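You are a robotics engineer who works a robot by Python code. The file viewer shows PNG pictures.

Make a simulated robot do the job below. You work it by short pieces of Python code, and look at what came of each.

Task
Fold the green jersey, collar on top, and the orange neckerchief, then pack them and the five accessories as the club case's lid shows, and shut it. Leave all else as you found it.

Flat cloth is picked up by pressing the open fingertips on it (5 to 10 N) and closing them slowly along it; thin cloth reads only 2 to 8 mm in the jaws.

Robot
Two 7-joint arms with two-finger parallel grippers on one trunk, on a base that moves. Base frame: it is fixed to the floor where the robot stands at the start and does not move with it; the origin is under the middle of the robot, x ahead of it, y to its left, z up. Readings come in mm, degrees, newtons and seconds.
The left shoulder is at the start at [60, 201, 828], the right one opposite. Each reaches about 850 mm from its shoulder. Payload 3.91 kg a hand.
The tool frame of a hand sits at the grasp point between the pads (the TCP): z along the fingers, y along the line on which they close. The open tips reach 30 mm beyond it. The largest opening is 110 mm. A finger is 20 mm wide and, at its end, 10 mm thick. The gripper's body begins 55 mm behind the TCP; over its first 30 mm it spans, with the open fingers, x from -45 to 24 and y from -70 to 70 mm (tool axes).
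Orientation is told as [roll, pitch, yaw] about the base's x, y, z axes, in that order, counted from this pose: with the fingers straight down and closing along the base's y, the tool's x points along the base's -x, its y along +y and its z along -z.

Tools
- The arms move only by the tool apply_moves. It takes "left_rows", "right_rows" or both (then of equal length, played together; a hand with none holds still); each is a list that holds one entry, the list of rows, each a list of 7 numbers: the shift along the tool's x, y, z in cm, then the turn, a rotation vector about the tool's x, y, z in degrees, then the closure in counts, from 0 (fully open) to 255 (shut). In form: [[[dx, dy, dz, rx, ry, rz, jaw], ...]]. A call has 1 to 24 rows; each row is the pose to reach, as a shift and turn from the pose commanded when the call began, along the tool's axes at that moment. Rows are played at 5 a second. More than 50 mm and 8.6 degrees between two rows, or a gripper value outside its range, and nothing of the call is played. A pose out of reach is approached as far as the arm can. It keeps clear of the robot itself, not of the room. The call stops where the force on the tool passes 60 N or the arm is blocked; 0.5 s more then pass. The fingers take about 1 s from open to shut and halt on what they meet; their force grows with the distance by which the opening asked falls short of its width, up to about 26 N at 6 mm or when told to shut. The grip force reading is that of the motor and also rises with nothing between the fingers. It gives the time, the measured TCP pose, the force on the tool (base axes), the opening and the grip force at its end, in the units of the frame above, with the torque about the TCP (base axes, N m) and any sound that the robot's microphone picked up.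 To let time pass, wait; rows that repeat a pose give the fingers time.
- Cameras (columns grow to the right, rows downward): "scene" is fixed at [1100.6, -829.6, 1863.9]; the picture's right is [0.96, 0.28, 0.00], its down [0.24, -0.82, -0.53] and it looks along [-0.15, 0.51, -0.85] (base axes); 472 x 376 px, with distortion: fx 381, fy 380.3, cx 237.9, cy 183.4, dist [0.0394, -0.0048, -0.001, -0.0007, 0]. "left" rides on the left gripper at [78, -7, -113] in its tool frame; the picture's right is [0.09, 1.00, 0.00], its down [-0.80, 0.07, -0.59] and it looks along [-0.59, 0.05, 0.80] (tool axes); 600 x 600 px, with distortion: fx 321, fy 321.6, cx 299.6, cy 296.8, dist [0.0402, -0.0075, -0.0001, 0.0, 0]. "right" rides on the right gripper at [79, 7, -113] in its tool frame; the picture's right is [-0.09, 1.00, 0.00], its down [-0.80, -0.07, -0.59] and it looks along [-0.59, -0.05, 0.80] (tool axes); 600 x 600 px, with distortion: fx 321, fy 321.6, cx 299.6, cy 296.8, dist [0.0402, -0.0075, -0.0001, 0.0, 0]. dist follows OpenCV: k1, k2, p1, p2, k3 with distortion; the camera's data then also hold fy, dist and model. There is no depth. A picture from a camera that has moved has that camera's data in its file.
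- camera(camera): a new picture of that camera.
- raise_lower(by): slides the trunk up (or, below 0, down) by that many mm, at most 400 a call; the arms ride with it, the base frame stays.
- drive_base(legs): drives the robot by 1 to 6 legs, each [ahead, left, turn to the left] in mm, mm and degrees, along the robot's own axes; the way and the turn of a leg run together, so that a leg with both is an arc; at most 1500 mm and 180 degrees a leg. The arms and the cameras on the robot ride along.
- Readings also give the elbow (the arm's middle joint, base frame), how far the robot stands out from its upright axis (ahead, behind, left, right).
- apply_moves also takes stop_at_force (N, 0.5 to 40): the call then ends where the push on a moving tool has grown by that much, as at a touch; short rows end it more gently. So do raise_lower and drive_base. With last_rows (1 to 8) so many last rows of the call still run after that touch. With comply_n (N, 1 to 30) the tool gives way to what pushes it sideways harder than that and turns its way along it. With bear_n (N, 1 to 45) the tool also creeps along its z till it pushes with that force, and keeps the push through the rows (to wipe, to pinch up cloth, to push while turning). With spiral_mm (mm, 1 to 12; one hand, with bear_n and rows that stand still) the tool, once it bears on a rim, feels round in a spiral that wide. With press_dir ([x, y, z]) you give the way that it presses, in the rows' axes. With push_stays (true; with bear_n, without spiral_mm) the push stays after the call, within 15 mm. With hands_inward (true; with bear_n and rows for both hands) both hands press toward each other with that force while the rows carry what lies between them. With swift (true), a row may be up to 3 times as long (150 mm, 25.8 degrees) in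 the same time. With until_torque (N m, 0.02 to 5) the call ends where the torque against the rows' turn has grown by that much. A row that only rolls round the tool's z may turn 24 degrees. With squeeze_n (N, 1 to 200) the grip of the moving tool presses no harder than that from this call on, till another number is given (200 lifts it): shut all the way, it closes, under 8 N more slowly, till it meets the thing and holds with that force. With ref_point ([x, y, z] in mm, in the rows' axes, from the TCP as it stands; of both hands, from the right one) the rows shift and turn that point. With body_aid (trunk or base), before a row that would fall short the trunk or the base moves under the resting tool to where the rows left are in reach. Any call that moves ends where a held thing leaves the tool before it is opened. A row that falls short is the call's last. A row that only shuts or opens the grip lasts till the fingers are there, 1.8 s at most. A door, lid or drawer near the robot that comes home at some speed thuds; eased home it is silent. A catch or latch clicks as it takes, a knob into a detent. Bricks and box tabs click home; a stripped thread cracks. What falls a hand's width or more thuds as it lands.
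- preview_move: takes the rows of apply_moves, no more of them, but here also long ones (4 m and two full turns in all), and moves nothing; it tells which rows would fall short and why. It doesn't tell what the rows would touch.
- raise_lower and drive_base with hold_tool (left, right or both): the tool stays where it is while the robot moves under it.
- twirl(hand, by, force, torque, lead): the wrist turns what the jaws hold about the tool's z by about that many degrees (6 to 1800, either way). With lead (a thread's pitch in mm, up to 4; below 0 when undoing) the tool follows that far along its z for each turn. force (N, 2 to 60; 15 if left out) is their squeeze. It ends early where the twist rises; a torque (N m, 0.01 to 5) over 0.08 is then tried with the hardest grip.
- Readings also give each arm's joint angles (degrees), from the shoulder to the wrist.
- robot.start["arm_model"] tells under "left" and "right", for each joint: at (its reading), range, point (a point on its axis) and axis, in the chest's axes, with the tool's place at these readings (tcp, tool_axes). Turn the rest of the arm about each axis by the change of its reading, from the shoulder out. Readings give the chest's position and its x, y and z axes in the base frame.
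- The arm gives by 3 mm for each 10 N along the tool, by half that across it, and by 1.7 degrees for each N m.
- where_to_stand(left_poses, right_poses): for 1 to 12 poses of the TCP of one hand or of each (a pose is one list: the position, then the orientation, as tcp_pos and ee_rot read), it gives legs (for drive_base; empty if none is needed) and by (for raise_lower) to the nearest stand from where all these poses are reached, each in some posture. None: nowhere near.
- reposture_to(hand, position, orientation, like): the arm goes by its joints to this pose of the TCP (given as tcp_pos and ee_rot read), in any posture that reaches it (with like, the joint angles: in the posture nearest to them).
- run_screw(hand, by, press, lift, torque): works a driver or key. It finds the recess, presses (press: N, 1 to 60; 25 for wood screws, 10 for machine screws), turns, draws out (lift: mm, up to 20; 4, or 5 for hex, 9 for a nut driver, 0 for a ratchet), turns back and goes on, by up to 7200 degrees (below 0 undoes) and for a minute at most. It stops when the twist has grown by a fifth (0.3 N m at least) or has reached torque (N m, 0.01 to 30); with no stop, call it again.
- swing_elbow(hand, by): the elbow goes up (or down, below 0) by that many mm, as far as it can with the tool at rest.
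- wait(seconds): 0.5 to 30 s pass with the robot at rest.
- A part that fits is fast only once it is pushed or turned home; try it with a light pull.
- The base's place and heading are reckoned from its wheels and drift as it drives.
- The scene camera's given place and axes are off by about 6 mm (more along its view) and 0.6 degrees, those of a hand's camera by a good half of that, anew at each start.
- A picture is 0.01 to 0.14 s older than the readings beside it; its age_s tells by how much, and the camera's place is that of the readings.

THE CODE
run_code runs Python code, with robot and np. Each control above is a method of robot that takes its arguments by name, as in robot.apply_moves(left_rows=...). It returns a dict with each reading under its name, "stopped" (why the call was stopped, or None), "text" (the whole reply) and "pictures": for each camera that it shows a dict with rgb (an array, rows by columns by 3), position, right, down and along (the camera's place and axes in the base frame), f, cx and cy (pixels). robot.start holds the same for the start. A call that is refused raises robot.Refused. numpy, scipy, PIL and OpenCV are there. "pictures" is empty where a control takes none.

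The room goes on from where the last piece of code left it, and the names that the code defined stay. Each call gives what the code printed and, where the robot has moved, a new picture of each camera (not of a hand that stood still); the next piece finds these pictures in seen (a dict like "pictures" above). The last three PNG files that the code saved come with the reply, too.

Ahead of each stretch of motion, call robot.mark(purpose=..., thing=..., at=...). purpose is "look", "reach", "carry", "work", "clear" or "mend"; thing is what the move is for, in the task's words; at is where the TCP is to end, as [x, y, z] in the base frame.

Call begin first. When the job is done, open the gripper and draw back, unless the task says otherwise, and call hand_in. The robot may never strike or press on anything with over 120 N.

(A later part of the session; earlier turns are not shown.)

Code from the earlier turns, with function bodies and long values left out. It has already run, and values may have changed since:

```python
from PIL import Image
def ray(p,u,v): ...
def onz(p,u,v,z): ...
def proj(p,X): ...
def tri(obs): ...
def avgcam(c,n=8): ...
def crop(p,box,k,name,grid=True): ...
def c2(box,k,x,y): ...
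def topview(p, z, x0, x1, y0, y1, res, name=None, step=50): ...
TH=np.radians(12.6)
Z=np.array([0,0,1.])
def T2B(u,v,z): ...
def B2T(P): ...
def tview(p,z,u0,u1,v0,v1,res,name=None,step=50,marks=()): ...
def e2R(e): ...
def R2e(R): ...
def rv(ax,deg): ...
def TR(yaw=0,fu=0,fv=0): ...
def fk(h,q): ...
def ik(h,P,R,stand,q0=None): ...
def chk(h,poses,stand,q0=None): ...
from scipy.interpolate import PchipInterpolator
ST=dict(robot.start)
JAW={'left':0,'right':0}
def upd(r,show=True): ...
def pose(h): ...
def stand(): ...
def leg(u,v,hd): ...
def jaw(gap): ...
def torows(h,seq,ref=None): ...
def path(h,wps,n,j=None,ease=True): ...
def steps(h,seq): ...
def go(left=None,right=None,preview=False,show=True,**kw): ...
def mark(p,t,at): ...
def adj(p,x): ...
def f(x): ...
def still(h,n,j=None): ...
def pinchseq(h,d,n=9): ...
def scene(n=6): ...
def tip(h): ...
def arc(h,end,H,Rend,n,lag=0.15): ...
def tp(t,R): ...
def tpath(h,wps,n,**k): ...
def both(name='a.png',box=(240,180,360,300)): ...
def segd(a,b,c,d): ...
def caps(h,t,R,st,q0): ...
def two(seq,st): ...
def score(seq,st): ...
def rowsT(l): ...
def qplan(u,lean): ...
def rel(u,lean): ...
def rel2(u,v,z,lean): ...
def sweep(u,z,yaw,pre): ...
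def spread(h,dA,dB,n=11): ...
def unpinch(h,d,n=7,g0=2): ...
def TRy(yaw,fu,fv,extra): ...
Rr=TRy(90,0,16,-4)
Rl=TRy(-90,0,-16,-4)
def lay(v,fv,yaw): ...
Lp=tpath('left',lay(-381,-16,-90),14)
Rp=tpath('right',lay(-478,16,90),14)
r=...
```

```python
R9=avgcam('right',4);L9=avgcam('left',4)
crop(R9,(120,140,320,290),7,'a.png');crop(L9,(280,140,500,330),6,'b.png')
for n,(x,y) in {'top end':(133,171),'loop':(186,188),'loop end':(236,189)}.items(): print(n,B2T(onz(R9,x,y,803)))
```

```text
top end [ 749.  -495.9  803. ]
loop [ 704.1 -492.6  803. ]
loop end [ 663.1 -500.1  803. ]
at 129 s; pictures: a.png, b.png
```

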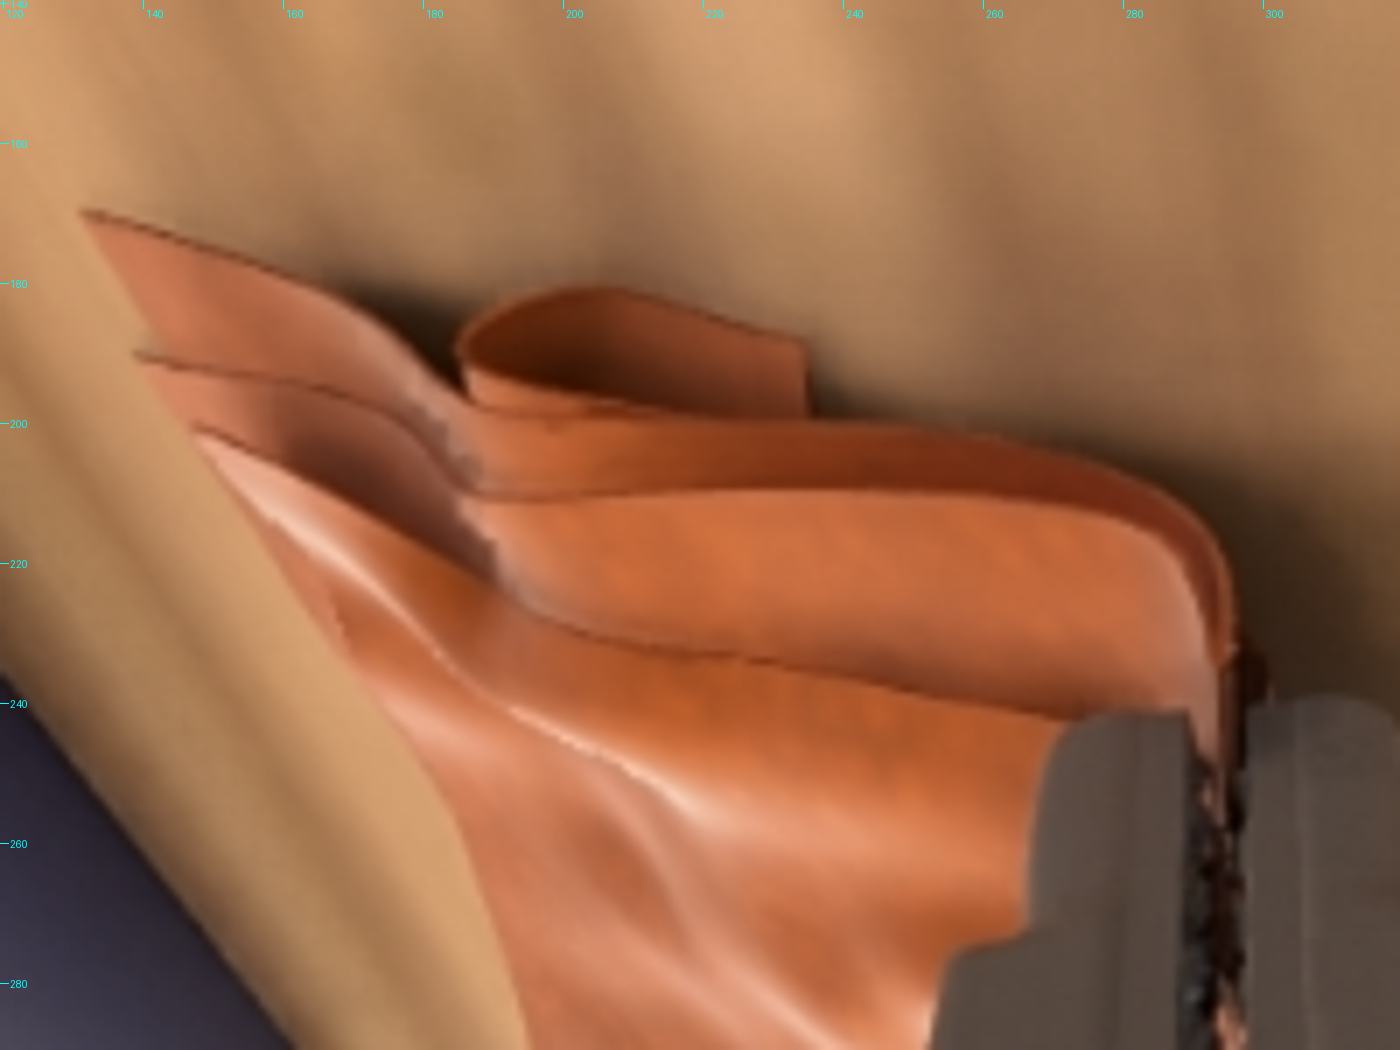

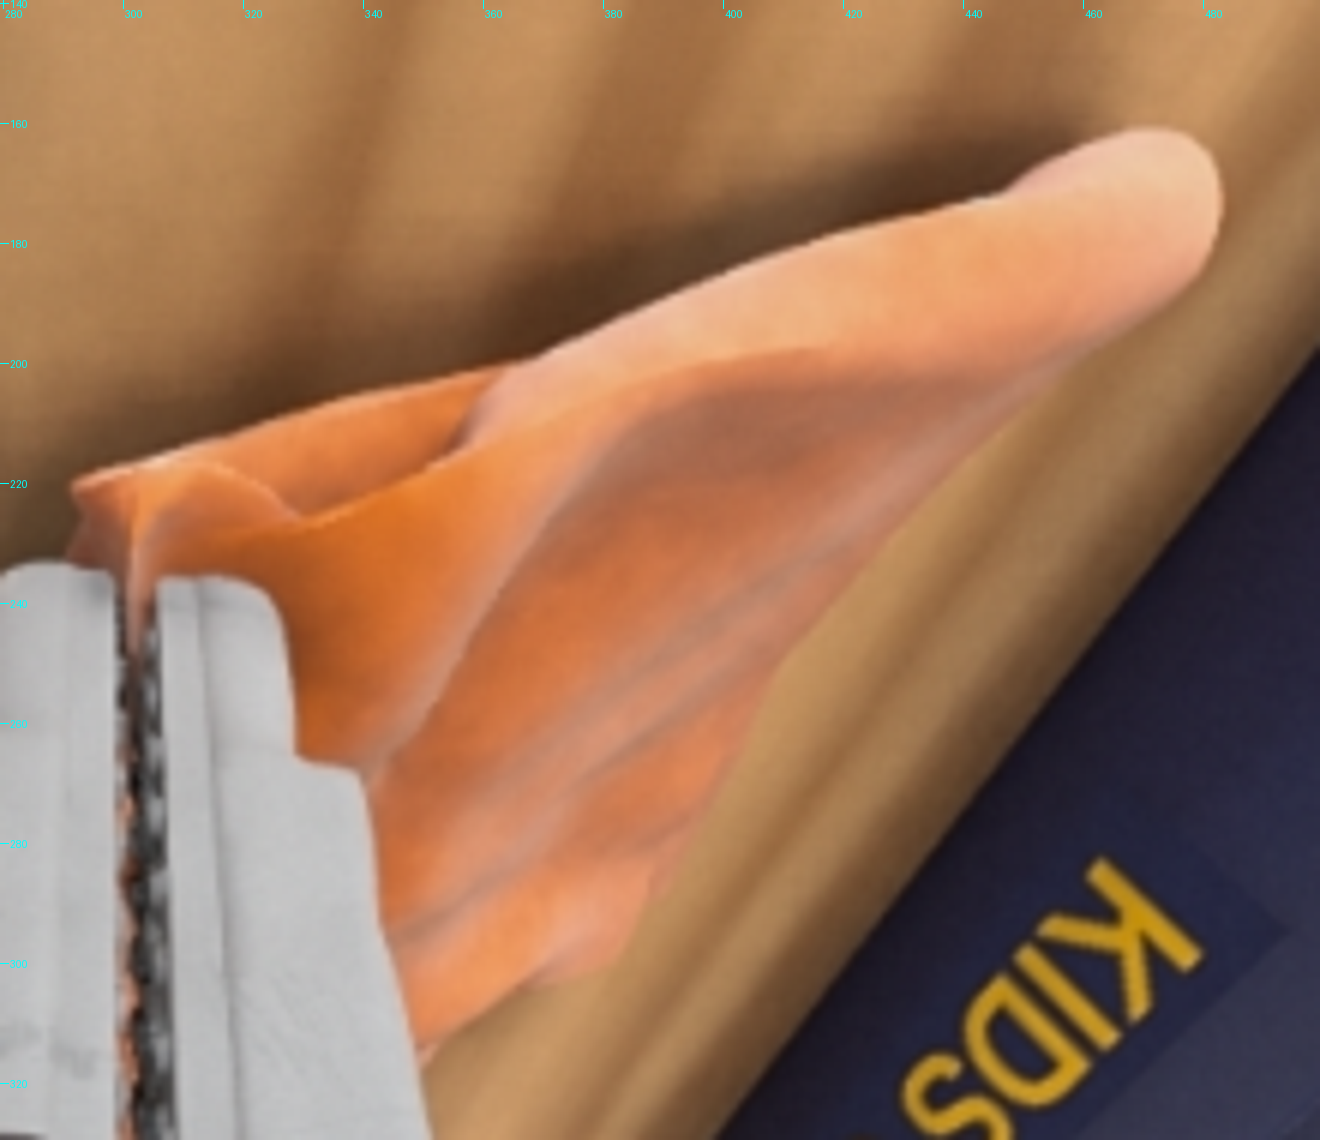

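```python
def off(v,fv,yaw): return [((621,v,817),TR(yaw,30,fv),jaw(16),2),((606,v,824),TR(yaw,22,fv),jaw(18),4),((604,v,855),TR(yaw,12,fv),jaw(22),6)]
Lp=tpath('left',off(-381,-16,-90)+[((650,-250,910),TR(-50,4,-6),jaw(40),12),((712,-130,915),TR(0,-3,4),jaw(50),20)],20,ease=False)
Rp=tpath('right',off(-478,16,90)+[((590,-420,900),TR(50,10,8),jaw(40),12),((566,-220,915),TR(0,10,4),jaw(50),20)],20,ease=False)
r=go(Lp,Rp,preview=True)
if 'every row is in reach' in r['text']:
    mark('clear','orange neckerchief',B2T(Lp[5][0]))
    go(Lp[:6],Rp[:6],show=False)
    mark('reach','green jersey',B2T(Lp[-1][0]))
    r=go(Lp[6:],Rp[6:]);print(tip('left'),tip('right'))
    S=scene();tview(S,805,450,1200,-850,400,1,'top.png');
```

```text
steps [(np.float64(31.2), np.float64(7.0)), (np.float64(33.2), np.float64(6.7))]
right hand would fall short: row 18, 19, 20 (row 18: the arm would meet the robot's body; short by 13.0 mm and 3.0 degrees; the last pose is in reach with the trunk moved by -400.0 mm; with body_aid the robot looks for a place from which the rows are in reach)
at 129 s; pictures: scene
```

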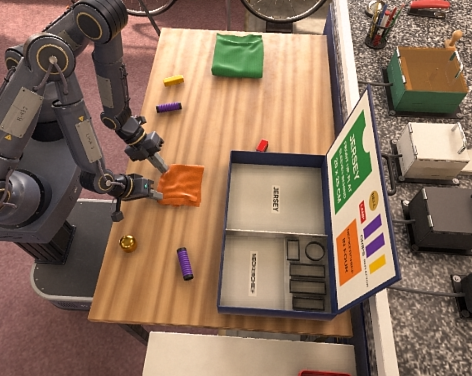

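```python
Lp=tpath('left',off(-381,-16,-90)+[((690,-320,900),TR(-50,0,-4),jaw(40),12),((714,-300,900),TR(0,-3,8),jaw(52),20)],20,ease=False)
Rp=tpath('right',off(-478,16,90)+[((580,-440,895),TR(50,10,10),jaw(40),12),((567,-300,900),TR(0,10,8),jaw(52),20)],20,ease=False)
r=go(Lp,Rp,preview=True)
if 'every row is in reach' in r['text']:
    mark('clear','orange neckerchief',B2T(Lp[5][0]))
    go(Lp[:6],Rp[:6],show=False)
    mark('reach','green jersey',(912,78,930))
    r=go(Lp[6:],Rp[6:]);print(tip('left'),tip('right'))
    S=scene();tview(S,805,450,1200,-850,400,1,'top.png');
```

```text
steps [(np.float64(25.6), np.float64(7.3)), (np.float64(23.3), np.float64(6.7))]
right hand would fall short: row 20 (row 20: the arm would meet the robot's body; short by 16.0 mm and 4.0 degrees; no clear posture reaches the last pose from here; it does with the base -71.0 mm ahead and 71.0 to the left; with body_aid the robot looks for a place from which the rows are in reach)
at 129 s; pictures: scene
```

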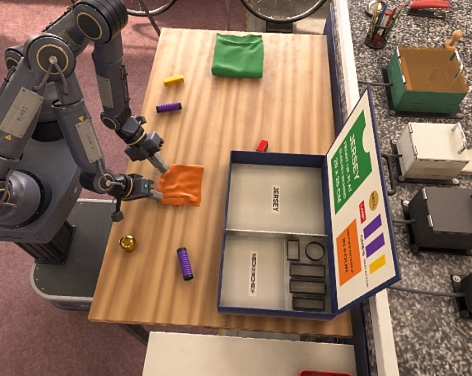

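```python
def pv(L,R):
    a={}
    if L is not None:a['left_rows']=[torows('left',rowsT(L))]
    if R is not None:a['right_rows']=[torows('right',rowsT(R))]
    return robot.preview_move(**a)['text'][:230]
s=stand()
for su,sv,lr,ll in[(424,-60,10,-3),(380,-60,10,-3),(380,-10,10,-3),(380,-60,15,-5),(380,-140,10,-3),(350,-60,12,0),(424,0,10,-3),(380,-60,5,-8)]:
    du,dv=s[0]-su,s[1]-sv
    L=[((604,-381,855),TR(-90,12,-16)),((690,-320,900),TR(-50,0,-4))]+[((912+du,78+dv,z),TR(0,ll,8)) for z in(900,808,900,1050)]
    R=[((604,-478,855),TR(90,12,16)),((580,-440,895),TR(50,10,10))]+[((765+du,78+dv,z),TR(0,lr,8)) for z in(900,808,900,1050)]
    print(su,sv,lr,ll,pv(L,R))
```

```text
424 -60 10 -3 every row is in reach
380 -60 10 -3 right hand would fall short: row 6 (row 6: the arm would meet the other arm; short by 31.0 mm and 0.0 degrees; the last pose is in reach with the trunk moved by -300.0 mm; with body_aid the robot looks for a place from which the r
380 -10 10 -3 right hand would fall short: row 6 (row 6: the arm would meet the other arm; short by 19.0 mm and 0.0 degrees; the last pose is in reach with the trunk moved by -250.0 mm; with body_aid the robot looks for a place from which the r
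380 -60 15 -5 right hand would fall short: row 6 (row 6: the arm would meet the other arm; short by 19.0 mm and 0.0 degrees; the last pose is in reach with the trunk moved by -300.0 mm; with body_aid the robot looks for a place from which the r
380 -140 10 -3 right hand would fall short: row 6 (row 6: the arm would meet the other arm; short by 22.0 mm and 0.0 degrees; the last pose is in reach with the trunk moved by -250.0 mm; with body_aid the robot looks for a place from which the r
350 -60 12 0 left hand would fall short: row 3 (row 3: the arm would meet the other arm; short by 5.0 mm and 3.0 degrees; another posture of the arm reaches the last pose; with body_aid the robot looks for a place from which the rows are in re
424 0 10 -3 every row is in reach
380 -60 5 -8 right hand would fall short: row 6 (row 6: the arm would meet the other arm; short by 42.0 mm and 0.0 degrees; no clear posture reaches the last pose from here; it does with the base 0.0 mm ahead and 100.0 to the left; it does wit
at 129 s; pictures: scene
```

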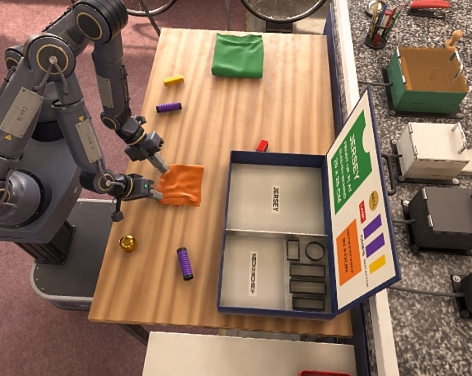

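```python
du,dv=s[0]-424,s[1]+10
Lp=tpath('left',off(-381,-16,-90)+[((690,-320,900),TR(-50,0,-4),jaw(40),12),((912+du,78+dv,890),TR(0,-3,8),jaw(52),20)],20,ease=False)
Rp=tpath('right',off(-478,16,90)+[((580,-450,890),TR(50,10,10),jaw(40),12),((765+du,78+dv,890),TR(0,10,8),jaw(52),20)],20,ease=False)
r=go(Lp,Rp,preview=True)
if 'every row is in reach' in r['text']:
    mark('clear','orange neckerchief',B2T(Lp[5][0]))
    go(Lp[:6],Rp[:6],show=False)
    mark('reach','green jersey',(912,78,920))
    r=go(Lp[6:],Rp[6:]);print(tip('left'),tip('right'))
    S=scene();tview(S,805,450,1200,-850,400,1,'top.png');
```

```text
steps [(np.float64(26.2), np.float64(7.3)), (np.float64(17.0), np.float64(6.7))]
every row is in reach
t 136.2 stopped None
  left T [ 710.8 -354.7  918.8] rot [7.8, 2.9, 12.6] F [-0.1  0.2  0.1] gap 52.1 gf 0.1 q [-38.0, 56.3, -30.4, 90.2, -0.9, 49.5, 18.4]
  right T [ 556.9 -354.7  919.8] rot [7.8, -10.0, 12.2] F [-0.2 -0.5 -0.2] gap 52.4 gf 0.0 q [-89.8, 70.3, -56.4, 114.9, -109.7, -39.6, 170.3]
  > left joints allow a turn about the tool's z of: [230.0, -10.0]
  > right joints allow a turn about the tool's z of: [0.0, -360.0]
[ 709.3 -350.6  889.1] [ 562.1 -350.7  890.5]
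at 136 s; pictures: scene, right, left, top.png
```

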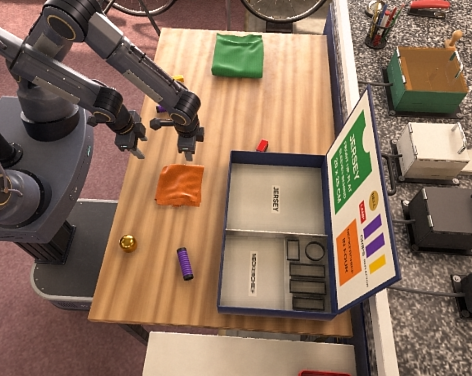

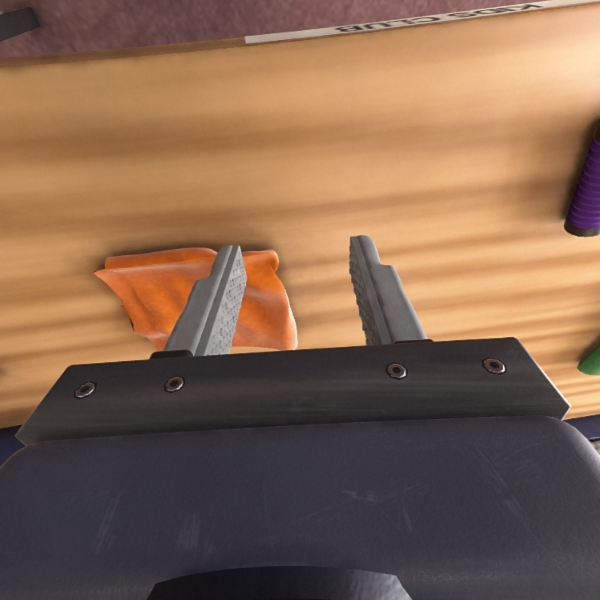

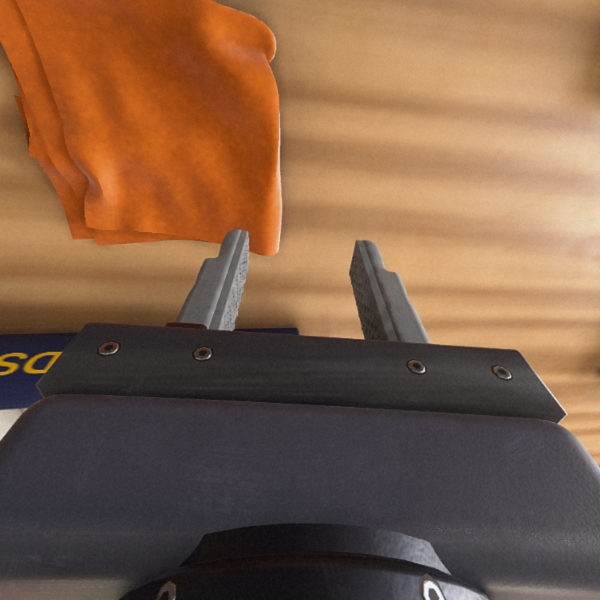

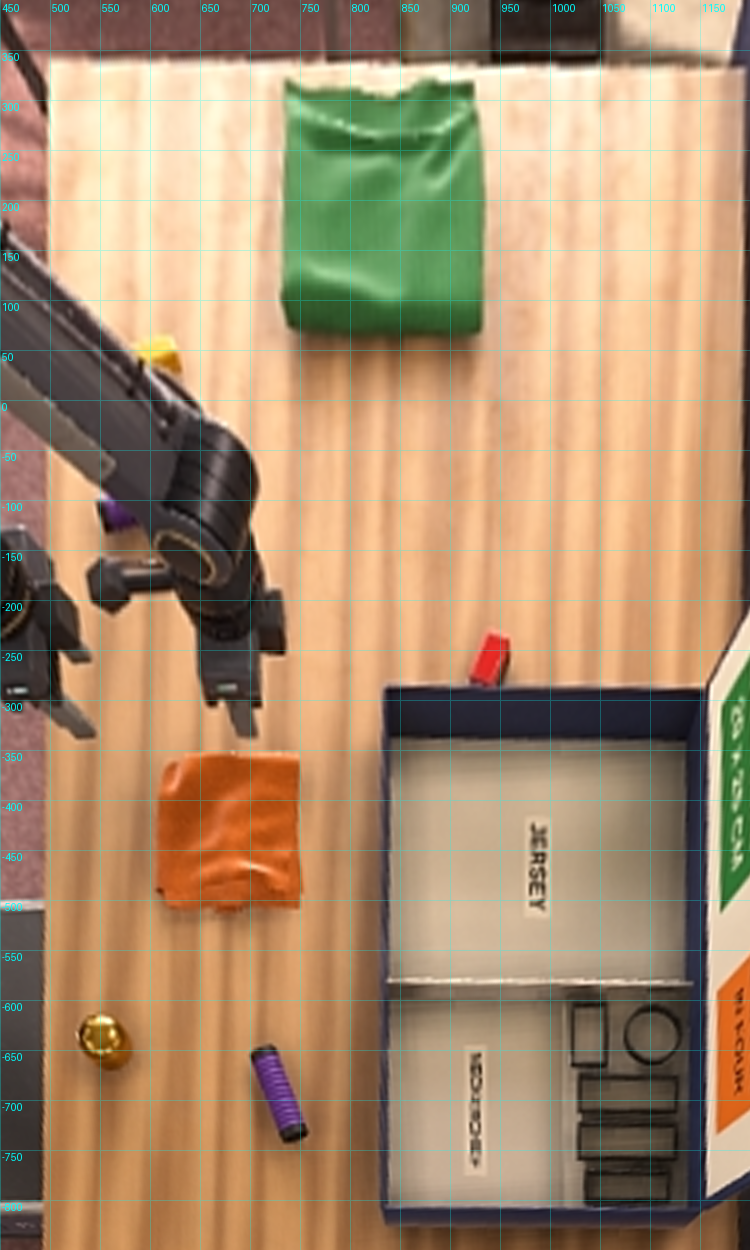

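```python
s=stand();print(s,B2T(ST['right_elbow']),B2T(ST['left_elbow']))
def pair(x,y,z,ang,sep=147,fL=-3,fR=10,tilt=8,base=None):
    "pair of tips: middle (x,y) rel. robot, turned by ang from 'left far, right near'; tilt: fingers toward the hanging cloth's free side"
    b=stand() if base is None else base
    d=rv(Z,ang)@np.array([sep/2,0,0]);m=np.array([b[0]+x,b[1]+y,z])
    return (tuple(m+d),rv(Z,ang)@TR(0,fL,tilt)),(tuple(m-d),rv(Z,ang)@TR(0,fR,tilt))
seq=[pair(415,88,806,0),pair(415,104,806,0),pair(425,130,900,0,tilt=4),pair(445,130,1010,15,tilt=0),pair(470,80,1090,45,tilt=0),pair(520,20,1105,75,tilt=0),pair(560,0,1105,90,tilt=0),pair(675,0,1100,90,tilt=-10),pair(680,0,1030,90,tilt=-15),pair(600,0,960,90,tilt=-25),pair(520,0,885,90,tilt=-22),pair(448,0,828,90,tilt=-15)]
print(pv([a for a,b in seq],[b for a,b in seq]))
```

```text
(np.float64(221.72248393904096), np.float64(-438.323510795282), np.float64(-0.1999999999999993), 1108.6) [ 284.7 -381.3 1325. ] [ 504.8 -336.2 1345. ]
right hand would fall short: row 3, 4 (row 3: the arm would meet the robot's body; short by 48.0 mm and 2.0 degrees; another posture of the arm reaches the last pose; with body_aid the robot looks for a place from which the rows a
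at 136 s; pictures: scene
```

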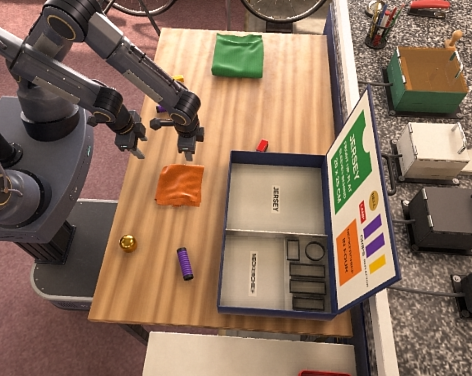

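```python
P,R=pose('right')
qn,e,pts=ik('right',P,R,s,[-50,45,-5,120,-35,20,75]);print(qn,e,pts[3])
q0=np.array(ST['right_joint angles'])
Rc=rv(Z,np.degrees(TH)+s[2]);c=T2B(s[0],s[1],s[3])
for a in np.linspace(0,1,7):
    p,Rr,_=fk('right',q0+(qn-q0)*a);print(B2T(Rc@(p+Rr[:,2]*30)+c),R2e(Rc@Rr))
```

```text
[-48.2  49.3  -3.1 114.3 -36.7  22.3  78.7] 0.0003446952952432941 [ 450.6 -536.2 1381.8]
[ 558.8 -350.6  891.6] [  7.8 -10.2  12.1]
[ 575.5 -323.3  882.1] [ 15.  -14.1  13.4]
[ 592.2 -310.6  879.8] [ 18.7 -18.3  12.1]
[ 603.7 -311.9  879.9] [ 18.9 -20.9  10.2]
[ 604.5 -323.   880.5] [ 16.  -20.8   9.1]
[ 590.8 -337.9  882.7] [ 11.6 -17.2   9.7]
[ 562.1 -350.7  890.5] [  7.8 -10.   12.2]
at 136 s; pictures: none, as the robot has not moved
```

```python
mark('reach','green jersey',(765,78,920))
Rt=TR(0,12,8);Pt=T2B(*tp((560,-352,885),Rt))
try:
    upd(robot.reposture_to(hand='right',position=[float(x) for x in Pt],orientation=[float(x) for x in R2e(Rt)],like=[float(x) for x in qn]))
    upd(robot.drive_base(legs=[leg(424,-10,0)]));print(stand(),tip('left'),tip('right'))
    L10=avgcam('left',3);R10=avgcam('right',3)
    tview(L10,812,700,1050,-50,350,0.5,'a.png');tview(R10,812,650,1000,-50,350,0.5,'b.png');
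except robot.Refused as e: print(e)
```

```text
t 138.6 stopped None
  left T [ 710.9 -354.5  919.1] rot [7.9, 2.9, 12.6] F [0.  0.1 0.1] gap 52.1 gf 0.0 q [-38.1, 56.1, -30.4, 90.2, -0.9, 49.5, 18.4]
  right T [ 554.2 -356.5  914.5] rot [8.2, -11.9, 11.8] F [-0.5 -0.2  0. ] gap 52.4 gf 0.0 q [-52.8, 49.6, -6.9, 116.8, -39.2, 18.3, 83.7]
t 141.5 stopped None
  left T [911.3  71.5 919.7] rot [7.9, 2.9, 12.7] F [ 0.1 -0.1 -0.1] gap 52.1 gf 0.0 q [-38.1, 56.1, -30.4, 90.3, -0.9, 49.5, 18.4]
  right T [754.8  69.3 914.3] rot [8.3, -12.0, 11.9] F [-0.2 -0.3 -0.2] gap 52.4 gf 0.1 q [-52.9, 49.7, -7.1, 116.9, -39.3, 18.2, 83.9]
(np.float64(424.51782066087935), np.float64(-12.404432326289069), np.float64(0.0), 1108.4) [909.8  75.6 890. ] [761.   73.6 885.3]
at 142 s; pictures: scene, right, left, a.png, b.png
```

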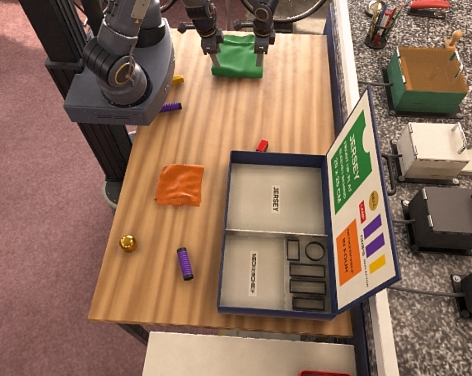

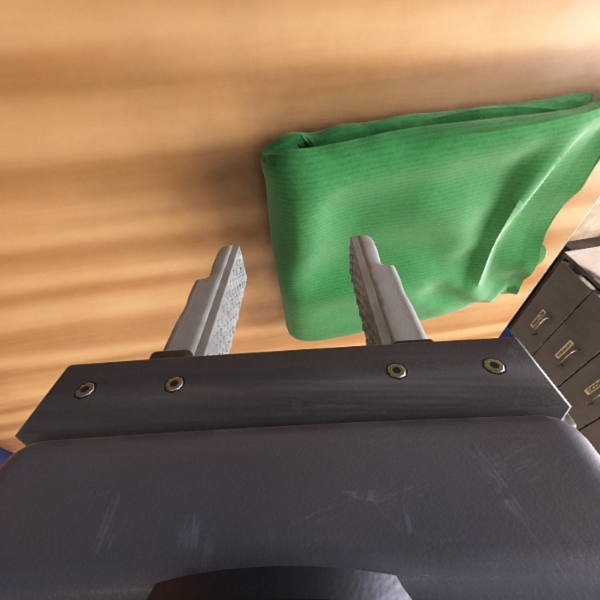

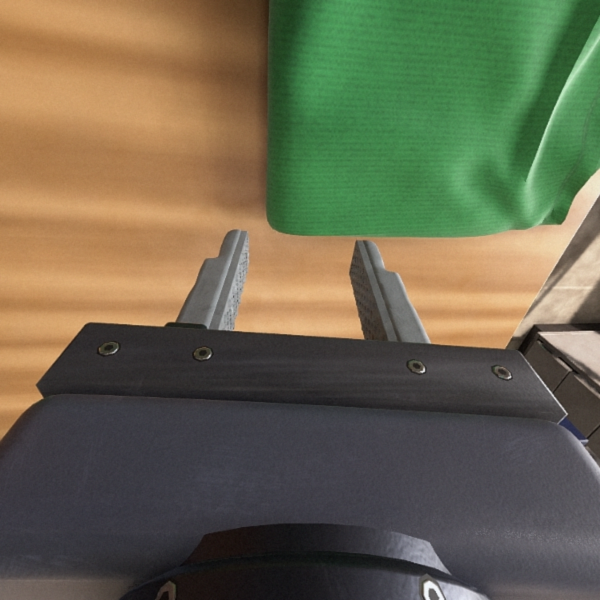

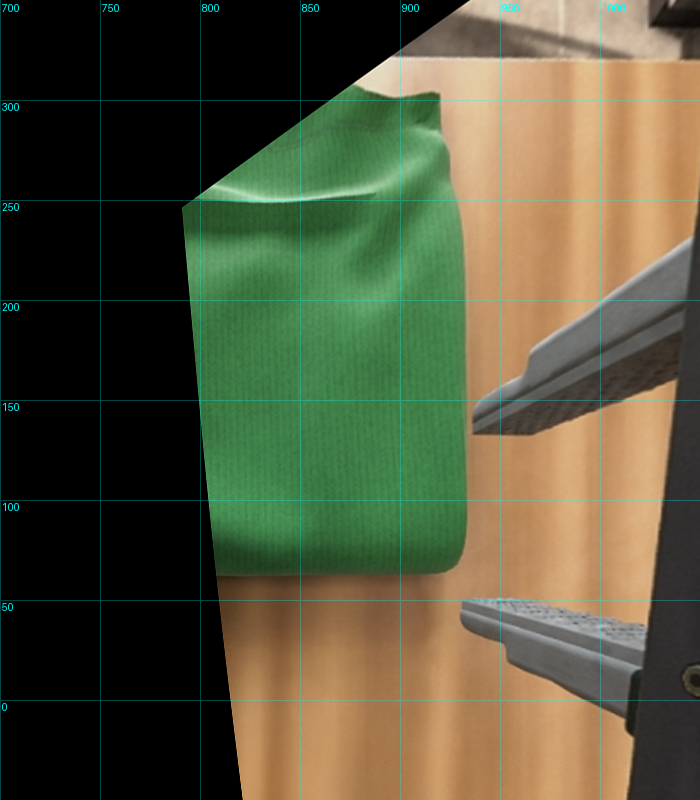

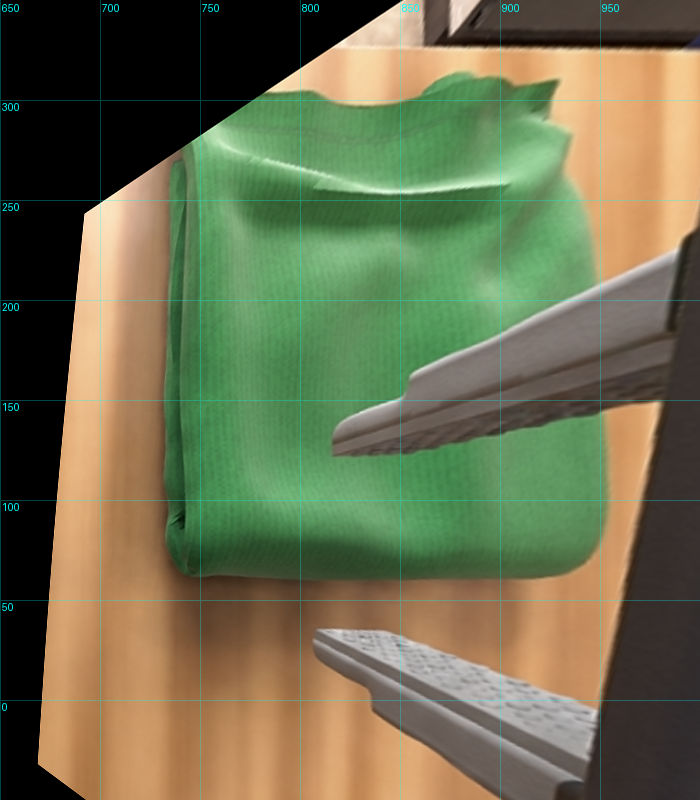

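```python
def cs(): return [pair(408,88,806,0,145),pair(408,106,806,0,145),pair(420,130,900,0,145,tilt=4),pair(445,130,1010,15,145,tilt=0),pair(470,80,1090,45,145,tilt=0),pair(520,20,1105,75,145,tilt=0),pair(560,0,1105,90,145,tilt=0),pair(675,0,1100,90,145,tilt=-10),pair(680,0,1030,90,145,tilt=-15),pair(600,0,960,90,145,tilt=-25),pair(520,0,885,90,145,tilt=-22),pair(448,0,828,90,145,tilt=-15)]
seq=cs();t=pv([a for a,b in seq],[b for a,b in seq]);print(t)
if 'every row' in t:
    mark('reach','green jersey',(905,76,836))
    go(tpath('left',[((905,76,818),TR(0,-3,8))],5),tpath('right',[((760,76,819),TR(0,10,8))],5),show=False)
    go(still('left',6),still('right',6),bear_n=8);print(tip('left'),tip('right'))
    both(box=(180,140,420,380))
```

```text
every row is in reach
t 144.6 stopped None
  left T [906.5  74.3 834.5] rot [7.8, 2.8, 12.8] F [-0.1  0.   5.3] gap 52.1 gf 0.1 q [-33.6, 66.1, -28.1, 90.3, 0.2, 38.8, 18.8]
  right T [757.1  74.3 836.2] rot [8.0, -9.9, 12.0] F [-2.5 -0.8  5.5] gap 52.4 gf 0.1 q [-53.7, 63.8, -12.0, 113.2, -39.6, 7.4, 85.8]
  > left joints allow a turn about the tool's z of: [230.0, -20.0]
  > right joints allow a turn about the tool's z of: [170.0, -290.0]
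[905.1  78.4 804.8] [762.2  78.5 806.9]
at 145 s; pictures: scene, right, left, a.png
```

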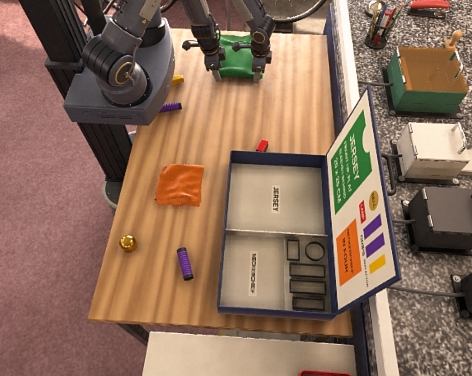

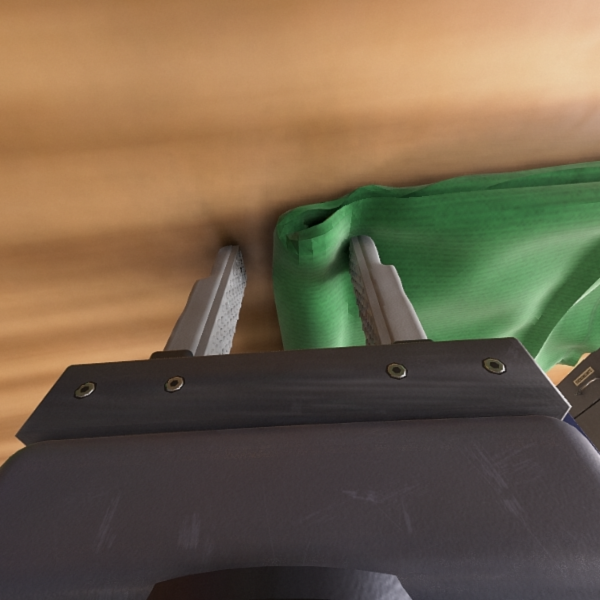

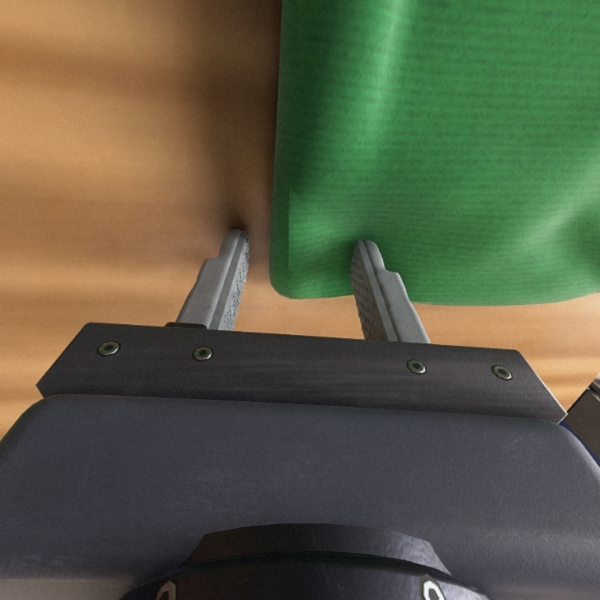

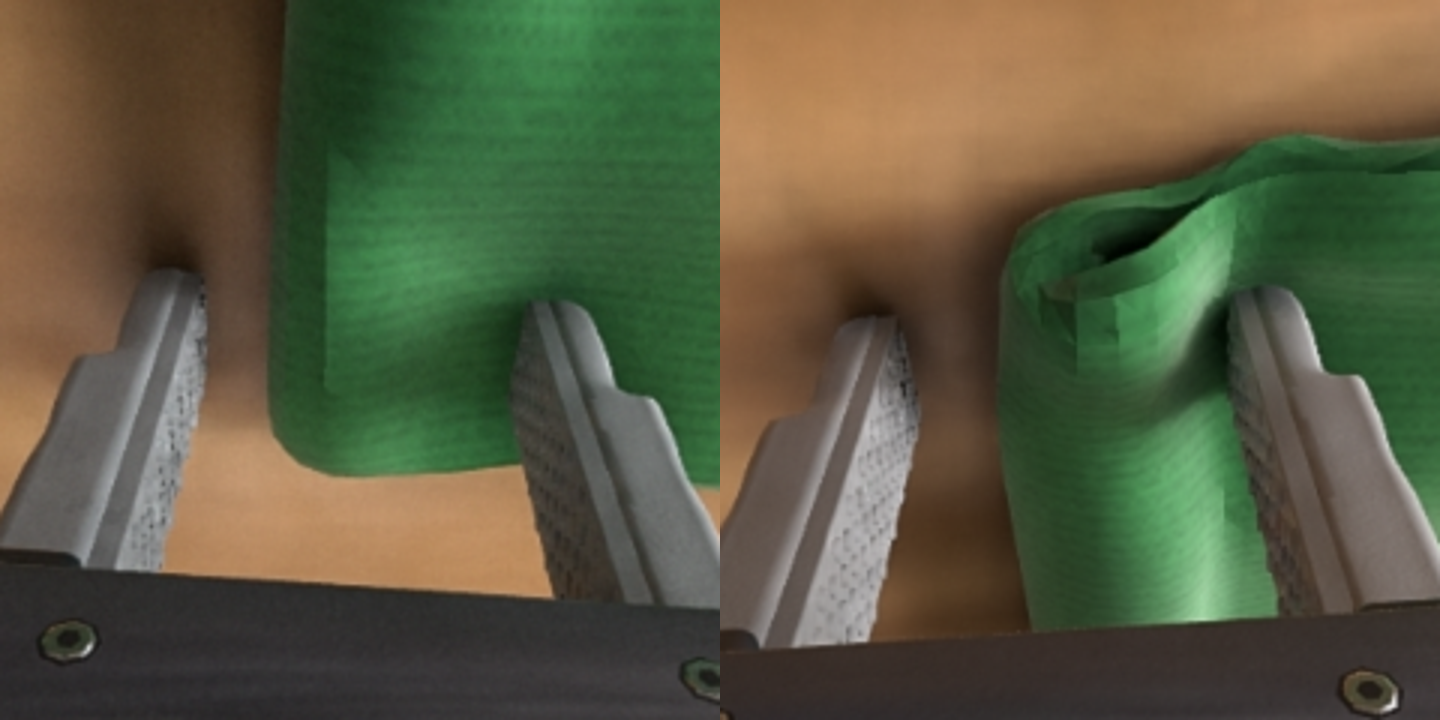

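```python
r=go(pinchseq('left',(0,16,0),8),pinchseq('right',(0,16,0),8),bear_n=7);print(tip('left'),tip('right'))
both(box=(180,140,420,380))
```

```text
t 147.0 stopped None
  left T [906.5  88.9 838.3] rot [7.9, 3.1, 12.7] F [-0.1 -0.8  6.6] gap 8.7 gf 23.3 q [-32.3, 64.7, -28.4, 91.2, -0.4, 38.8, 17.4]
  right T [758.   89.8 838.4] rot [8.3, -10.0, 11.7] F [ 0.1 -0.9  7.6] gap 8.4 gf 23.3 q [-53.9, 64.3, -10.4, 110.9, -38.6, 9.5, 85.9]
  > left joints allow a turn about the tool's z of: [230.0, -20.0]
  > right joints allow a turn about the tool's z of: [160.0, -290.0]
[904.9  93.  808.6] [763.3  94.  809.2]
at 148 s; pictures: scene, right, left, a.png
```

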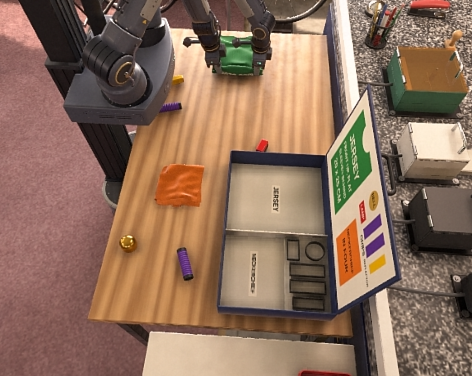

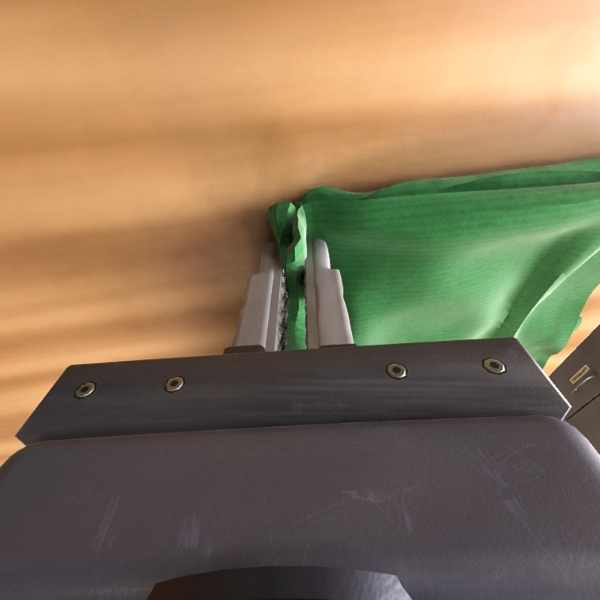

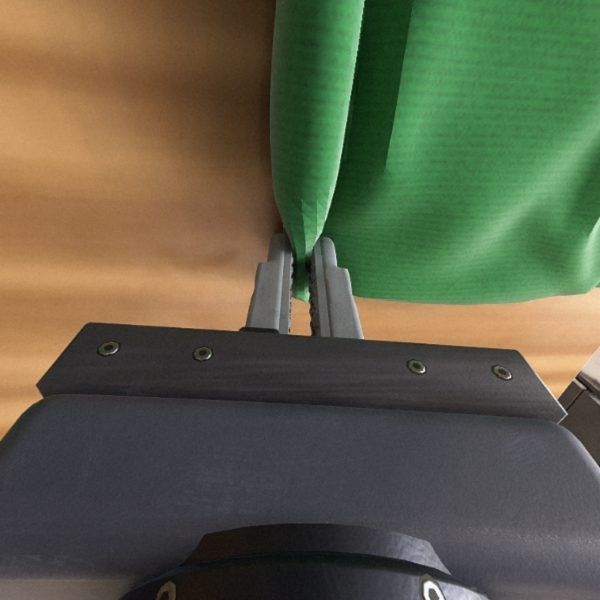

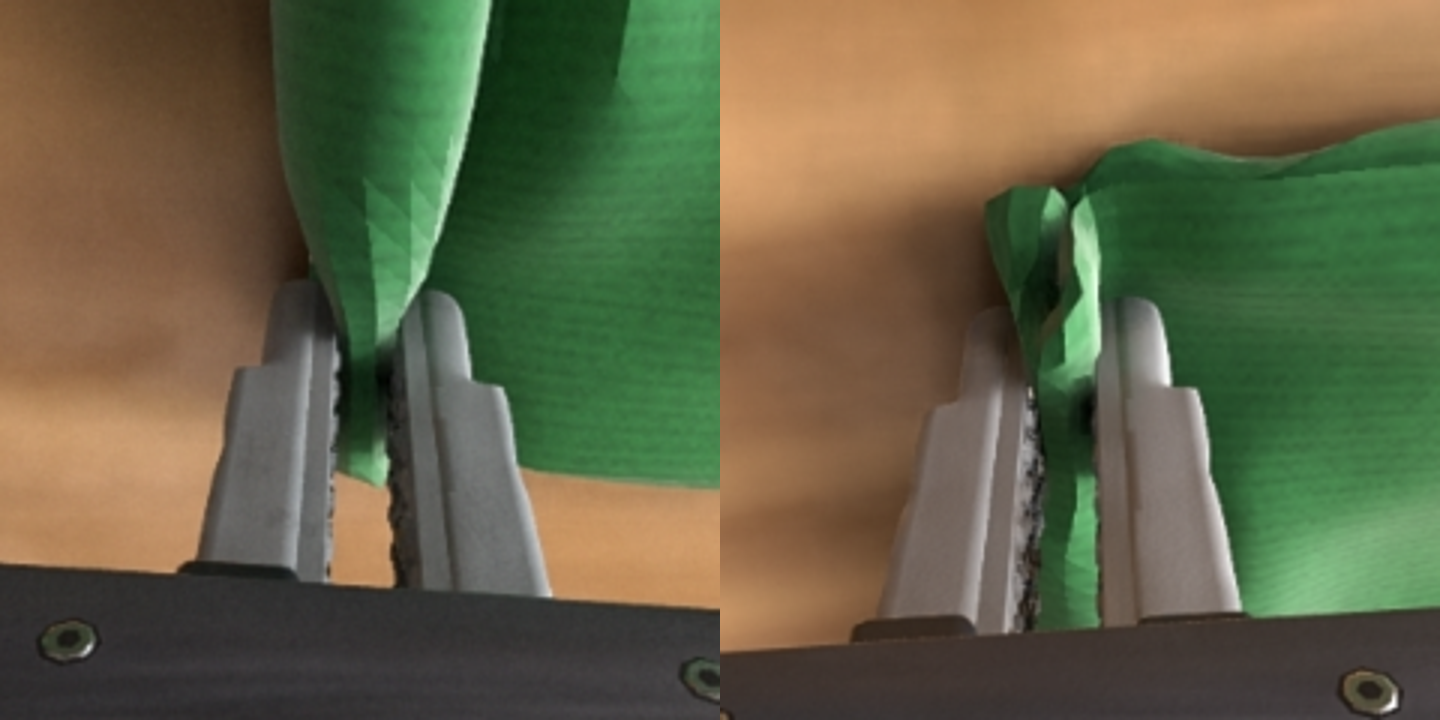

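```python
def pairpath(keys,n,sep,ease=True):
    "keys: (x,y,z,ang,tilt,fL,fR) rel. robot; first key = now"
    K=np.array(keys,float);d=np.r_[0,np.cumsum(np.linalg.norm(np.diff(K[:,:3],axis=0),axis=1)+np.abs(np.diff(K[:,3]))*1.2)]
    w=np.ones(n)
    if ease:w[0]=.45;w[1]=.8;w[-1]=.35;w[-2]=.6;w[-3]=.85
    Q=PchipInterpolator(d/d[-1],K)(np.clip(np.cumsum(w)/w.sum(),0,1));Ls=[];Rs=[]
    for x,y,z,a,t,fl,fr in Q:
        (tl,Rl),(tr,Rr)=pair(x,y,z,a,sep,fl,fr,t)
        Ls.append((T2B(*tp(tl,Rl)),Rl,JAW['left']));Rs.append((T2B(*tp(tr,Rr)),Rr,JAW['right']))
    return Ls,Rs
s=stand();m=(tip('left')+tip('right'))/2;x0,y0=m[0]-s[0],m[1]-s[1]
Lp,Rp=pairpath([(x0,y0,812,0,8,-3,10),(x0+5,y0+25,900,0,4,-3,10),(x0+22,y0+30,1010,8,0,-3,10),(465,85,1092,42,0,-3,10),(505,25,1114,75,0,-3,10),(530,0,1116,90,0,-3,10)],22,142)
r=go(Lp,Rp,preview=True)
if 'every row is in reach' in r['text']:
    mark('carry','green jersey',(1000,-378,1146))
    r=go(Lp,Rp);print(tip('left'),tip('right'))
```

```text
steps [(np.float64(26.6), np.float64(7.7)), (np.float64(27.5), np.float64(7.7))]
every row is in reach
t 155.3 stopped None
  left T [ 953.4   60.6 1143. ] rot [0.1, 2.9, 102.8] F [-0.1  0.3 -0.4] gap 7.2 gf 20.0 q [-48.0, 44.7, -48.5, 68.6, 15.1, 81.2, 95.9]
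  right T [ 954.   -86.2 1144.2] rot [-0.1, -9.8, 102.6] F [-0.3  0.1 -0.8] gap 7.6 gf 20.9 q [-5.7, 37.1, 24.7, 70.3, -24.2, 80.7, -58.5]
  > left joints allow a turn about the tool's z of: [300.0, -100.0]
  > right joints allow a turn about the tool's z of: [280.0, -130.0]
[ 953.3   59.1 1113. ] [ 954.   -81.1 1114.6]
at 155 s; pictures: scene, right, left
```

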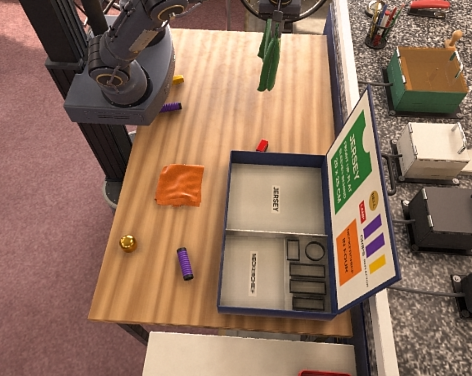

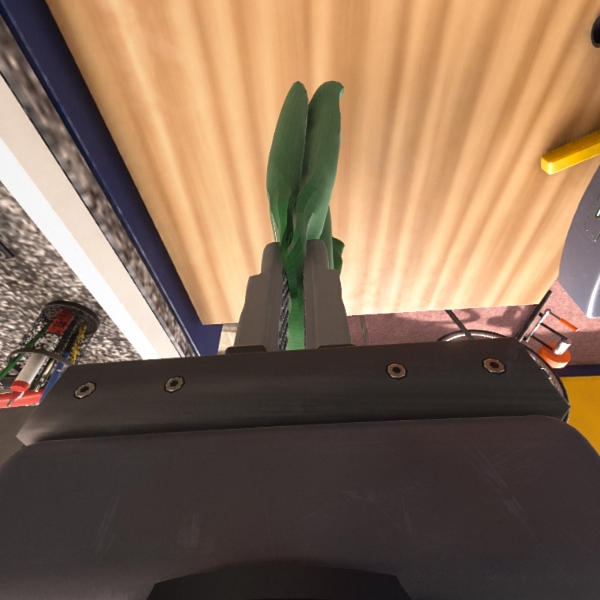

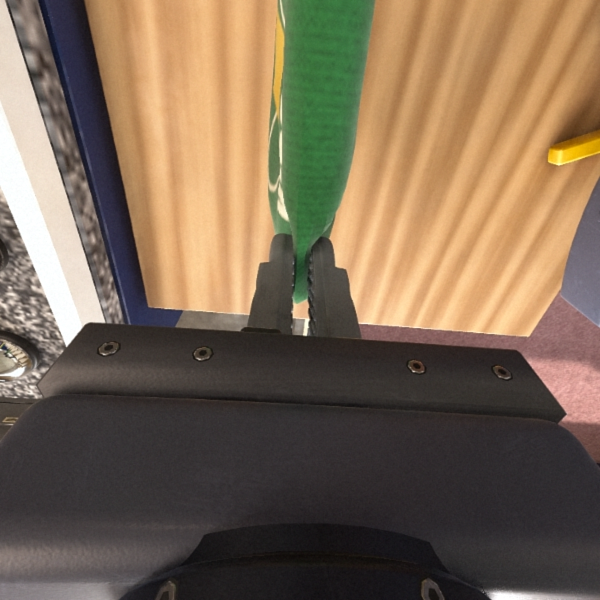

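```python
upd(robot.drive_base(legs=[leg(440,-452,0)]));print(stand(),tip('left'),tip('right'))
L11=avgcam('left',3);R11=avgcam('right',3);S=scene()
crop(R11,(0,0,600,360),2,'a.png');crop(L11,(0,0,600,360),2,'b.png');crop(S,(200,60,420,330),5,'c.png')
```

```text
t 158.9 stopped None
  left T [ 968.9 -375.3 1143. ] rot [0.1, 3.0, 103.0] F [0.2 0.1 0. ] gap 7.2 gf 19.9 q [-48.0, 44.6, -48.6, 68.7, 15.0, 81.1, 95.9]
  right T [ 970.3 -521.7 1144.1] rot [-0.1, -9.7, 102.8] F [-0.3 -0.1 -0.8] gap 7.6 gf 20.8 q [-5.9, 37.3, 24.7, 70.1, -24.2, 80.8, -58.4]
(np.float64(444.804333025613), np.float64(-454.78372367713376), np.float64(0.09999999999999964), 1108.5) [ 968.8 -376.9 1113. ] [ 970.3 -516.7 1114.5]
at 160 s; pictures: scene, right, left, a.png, b.png, c.png
```

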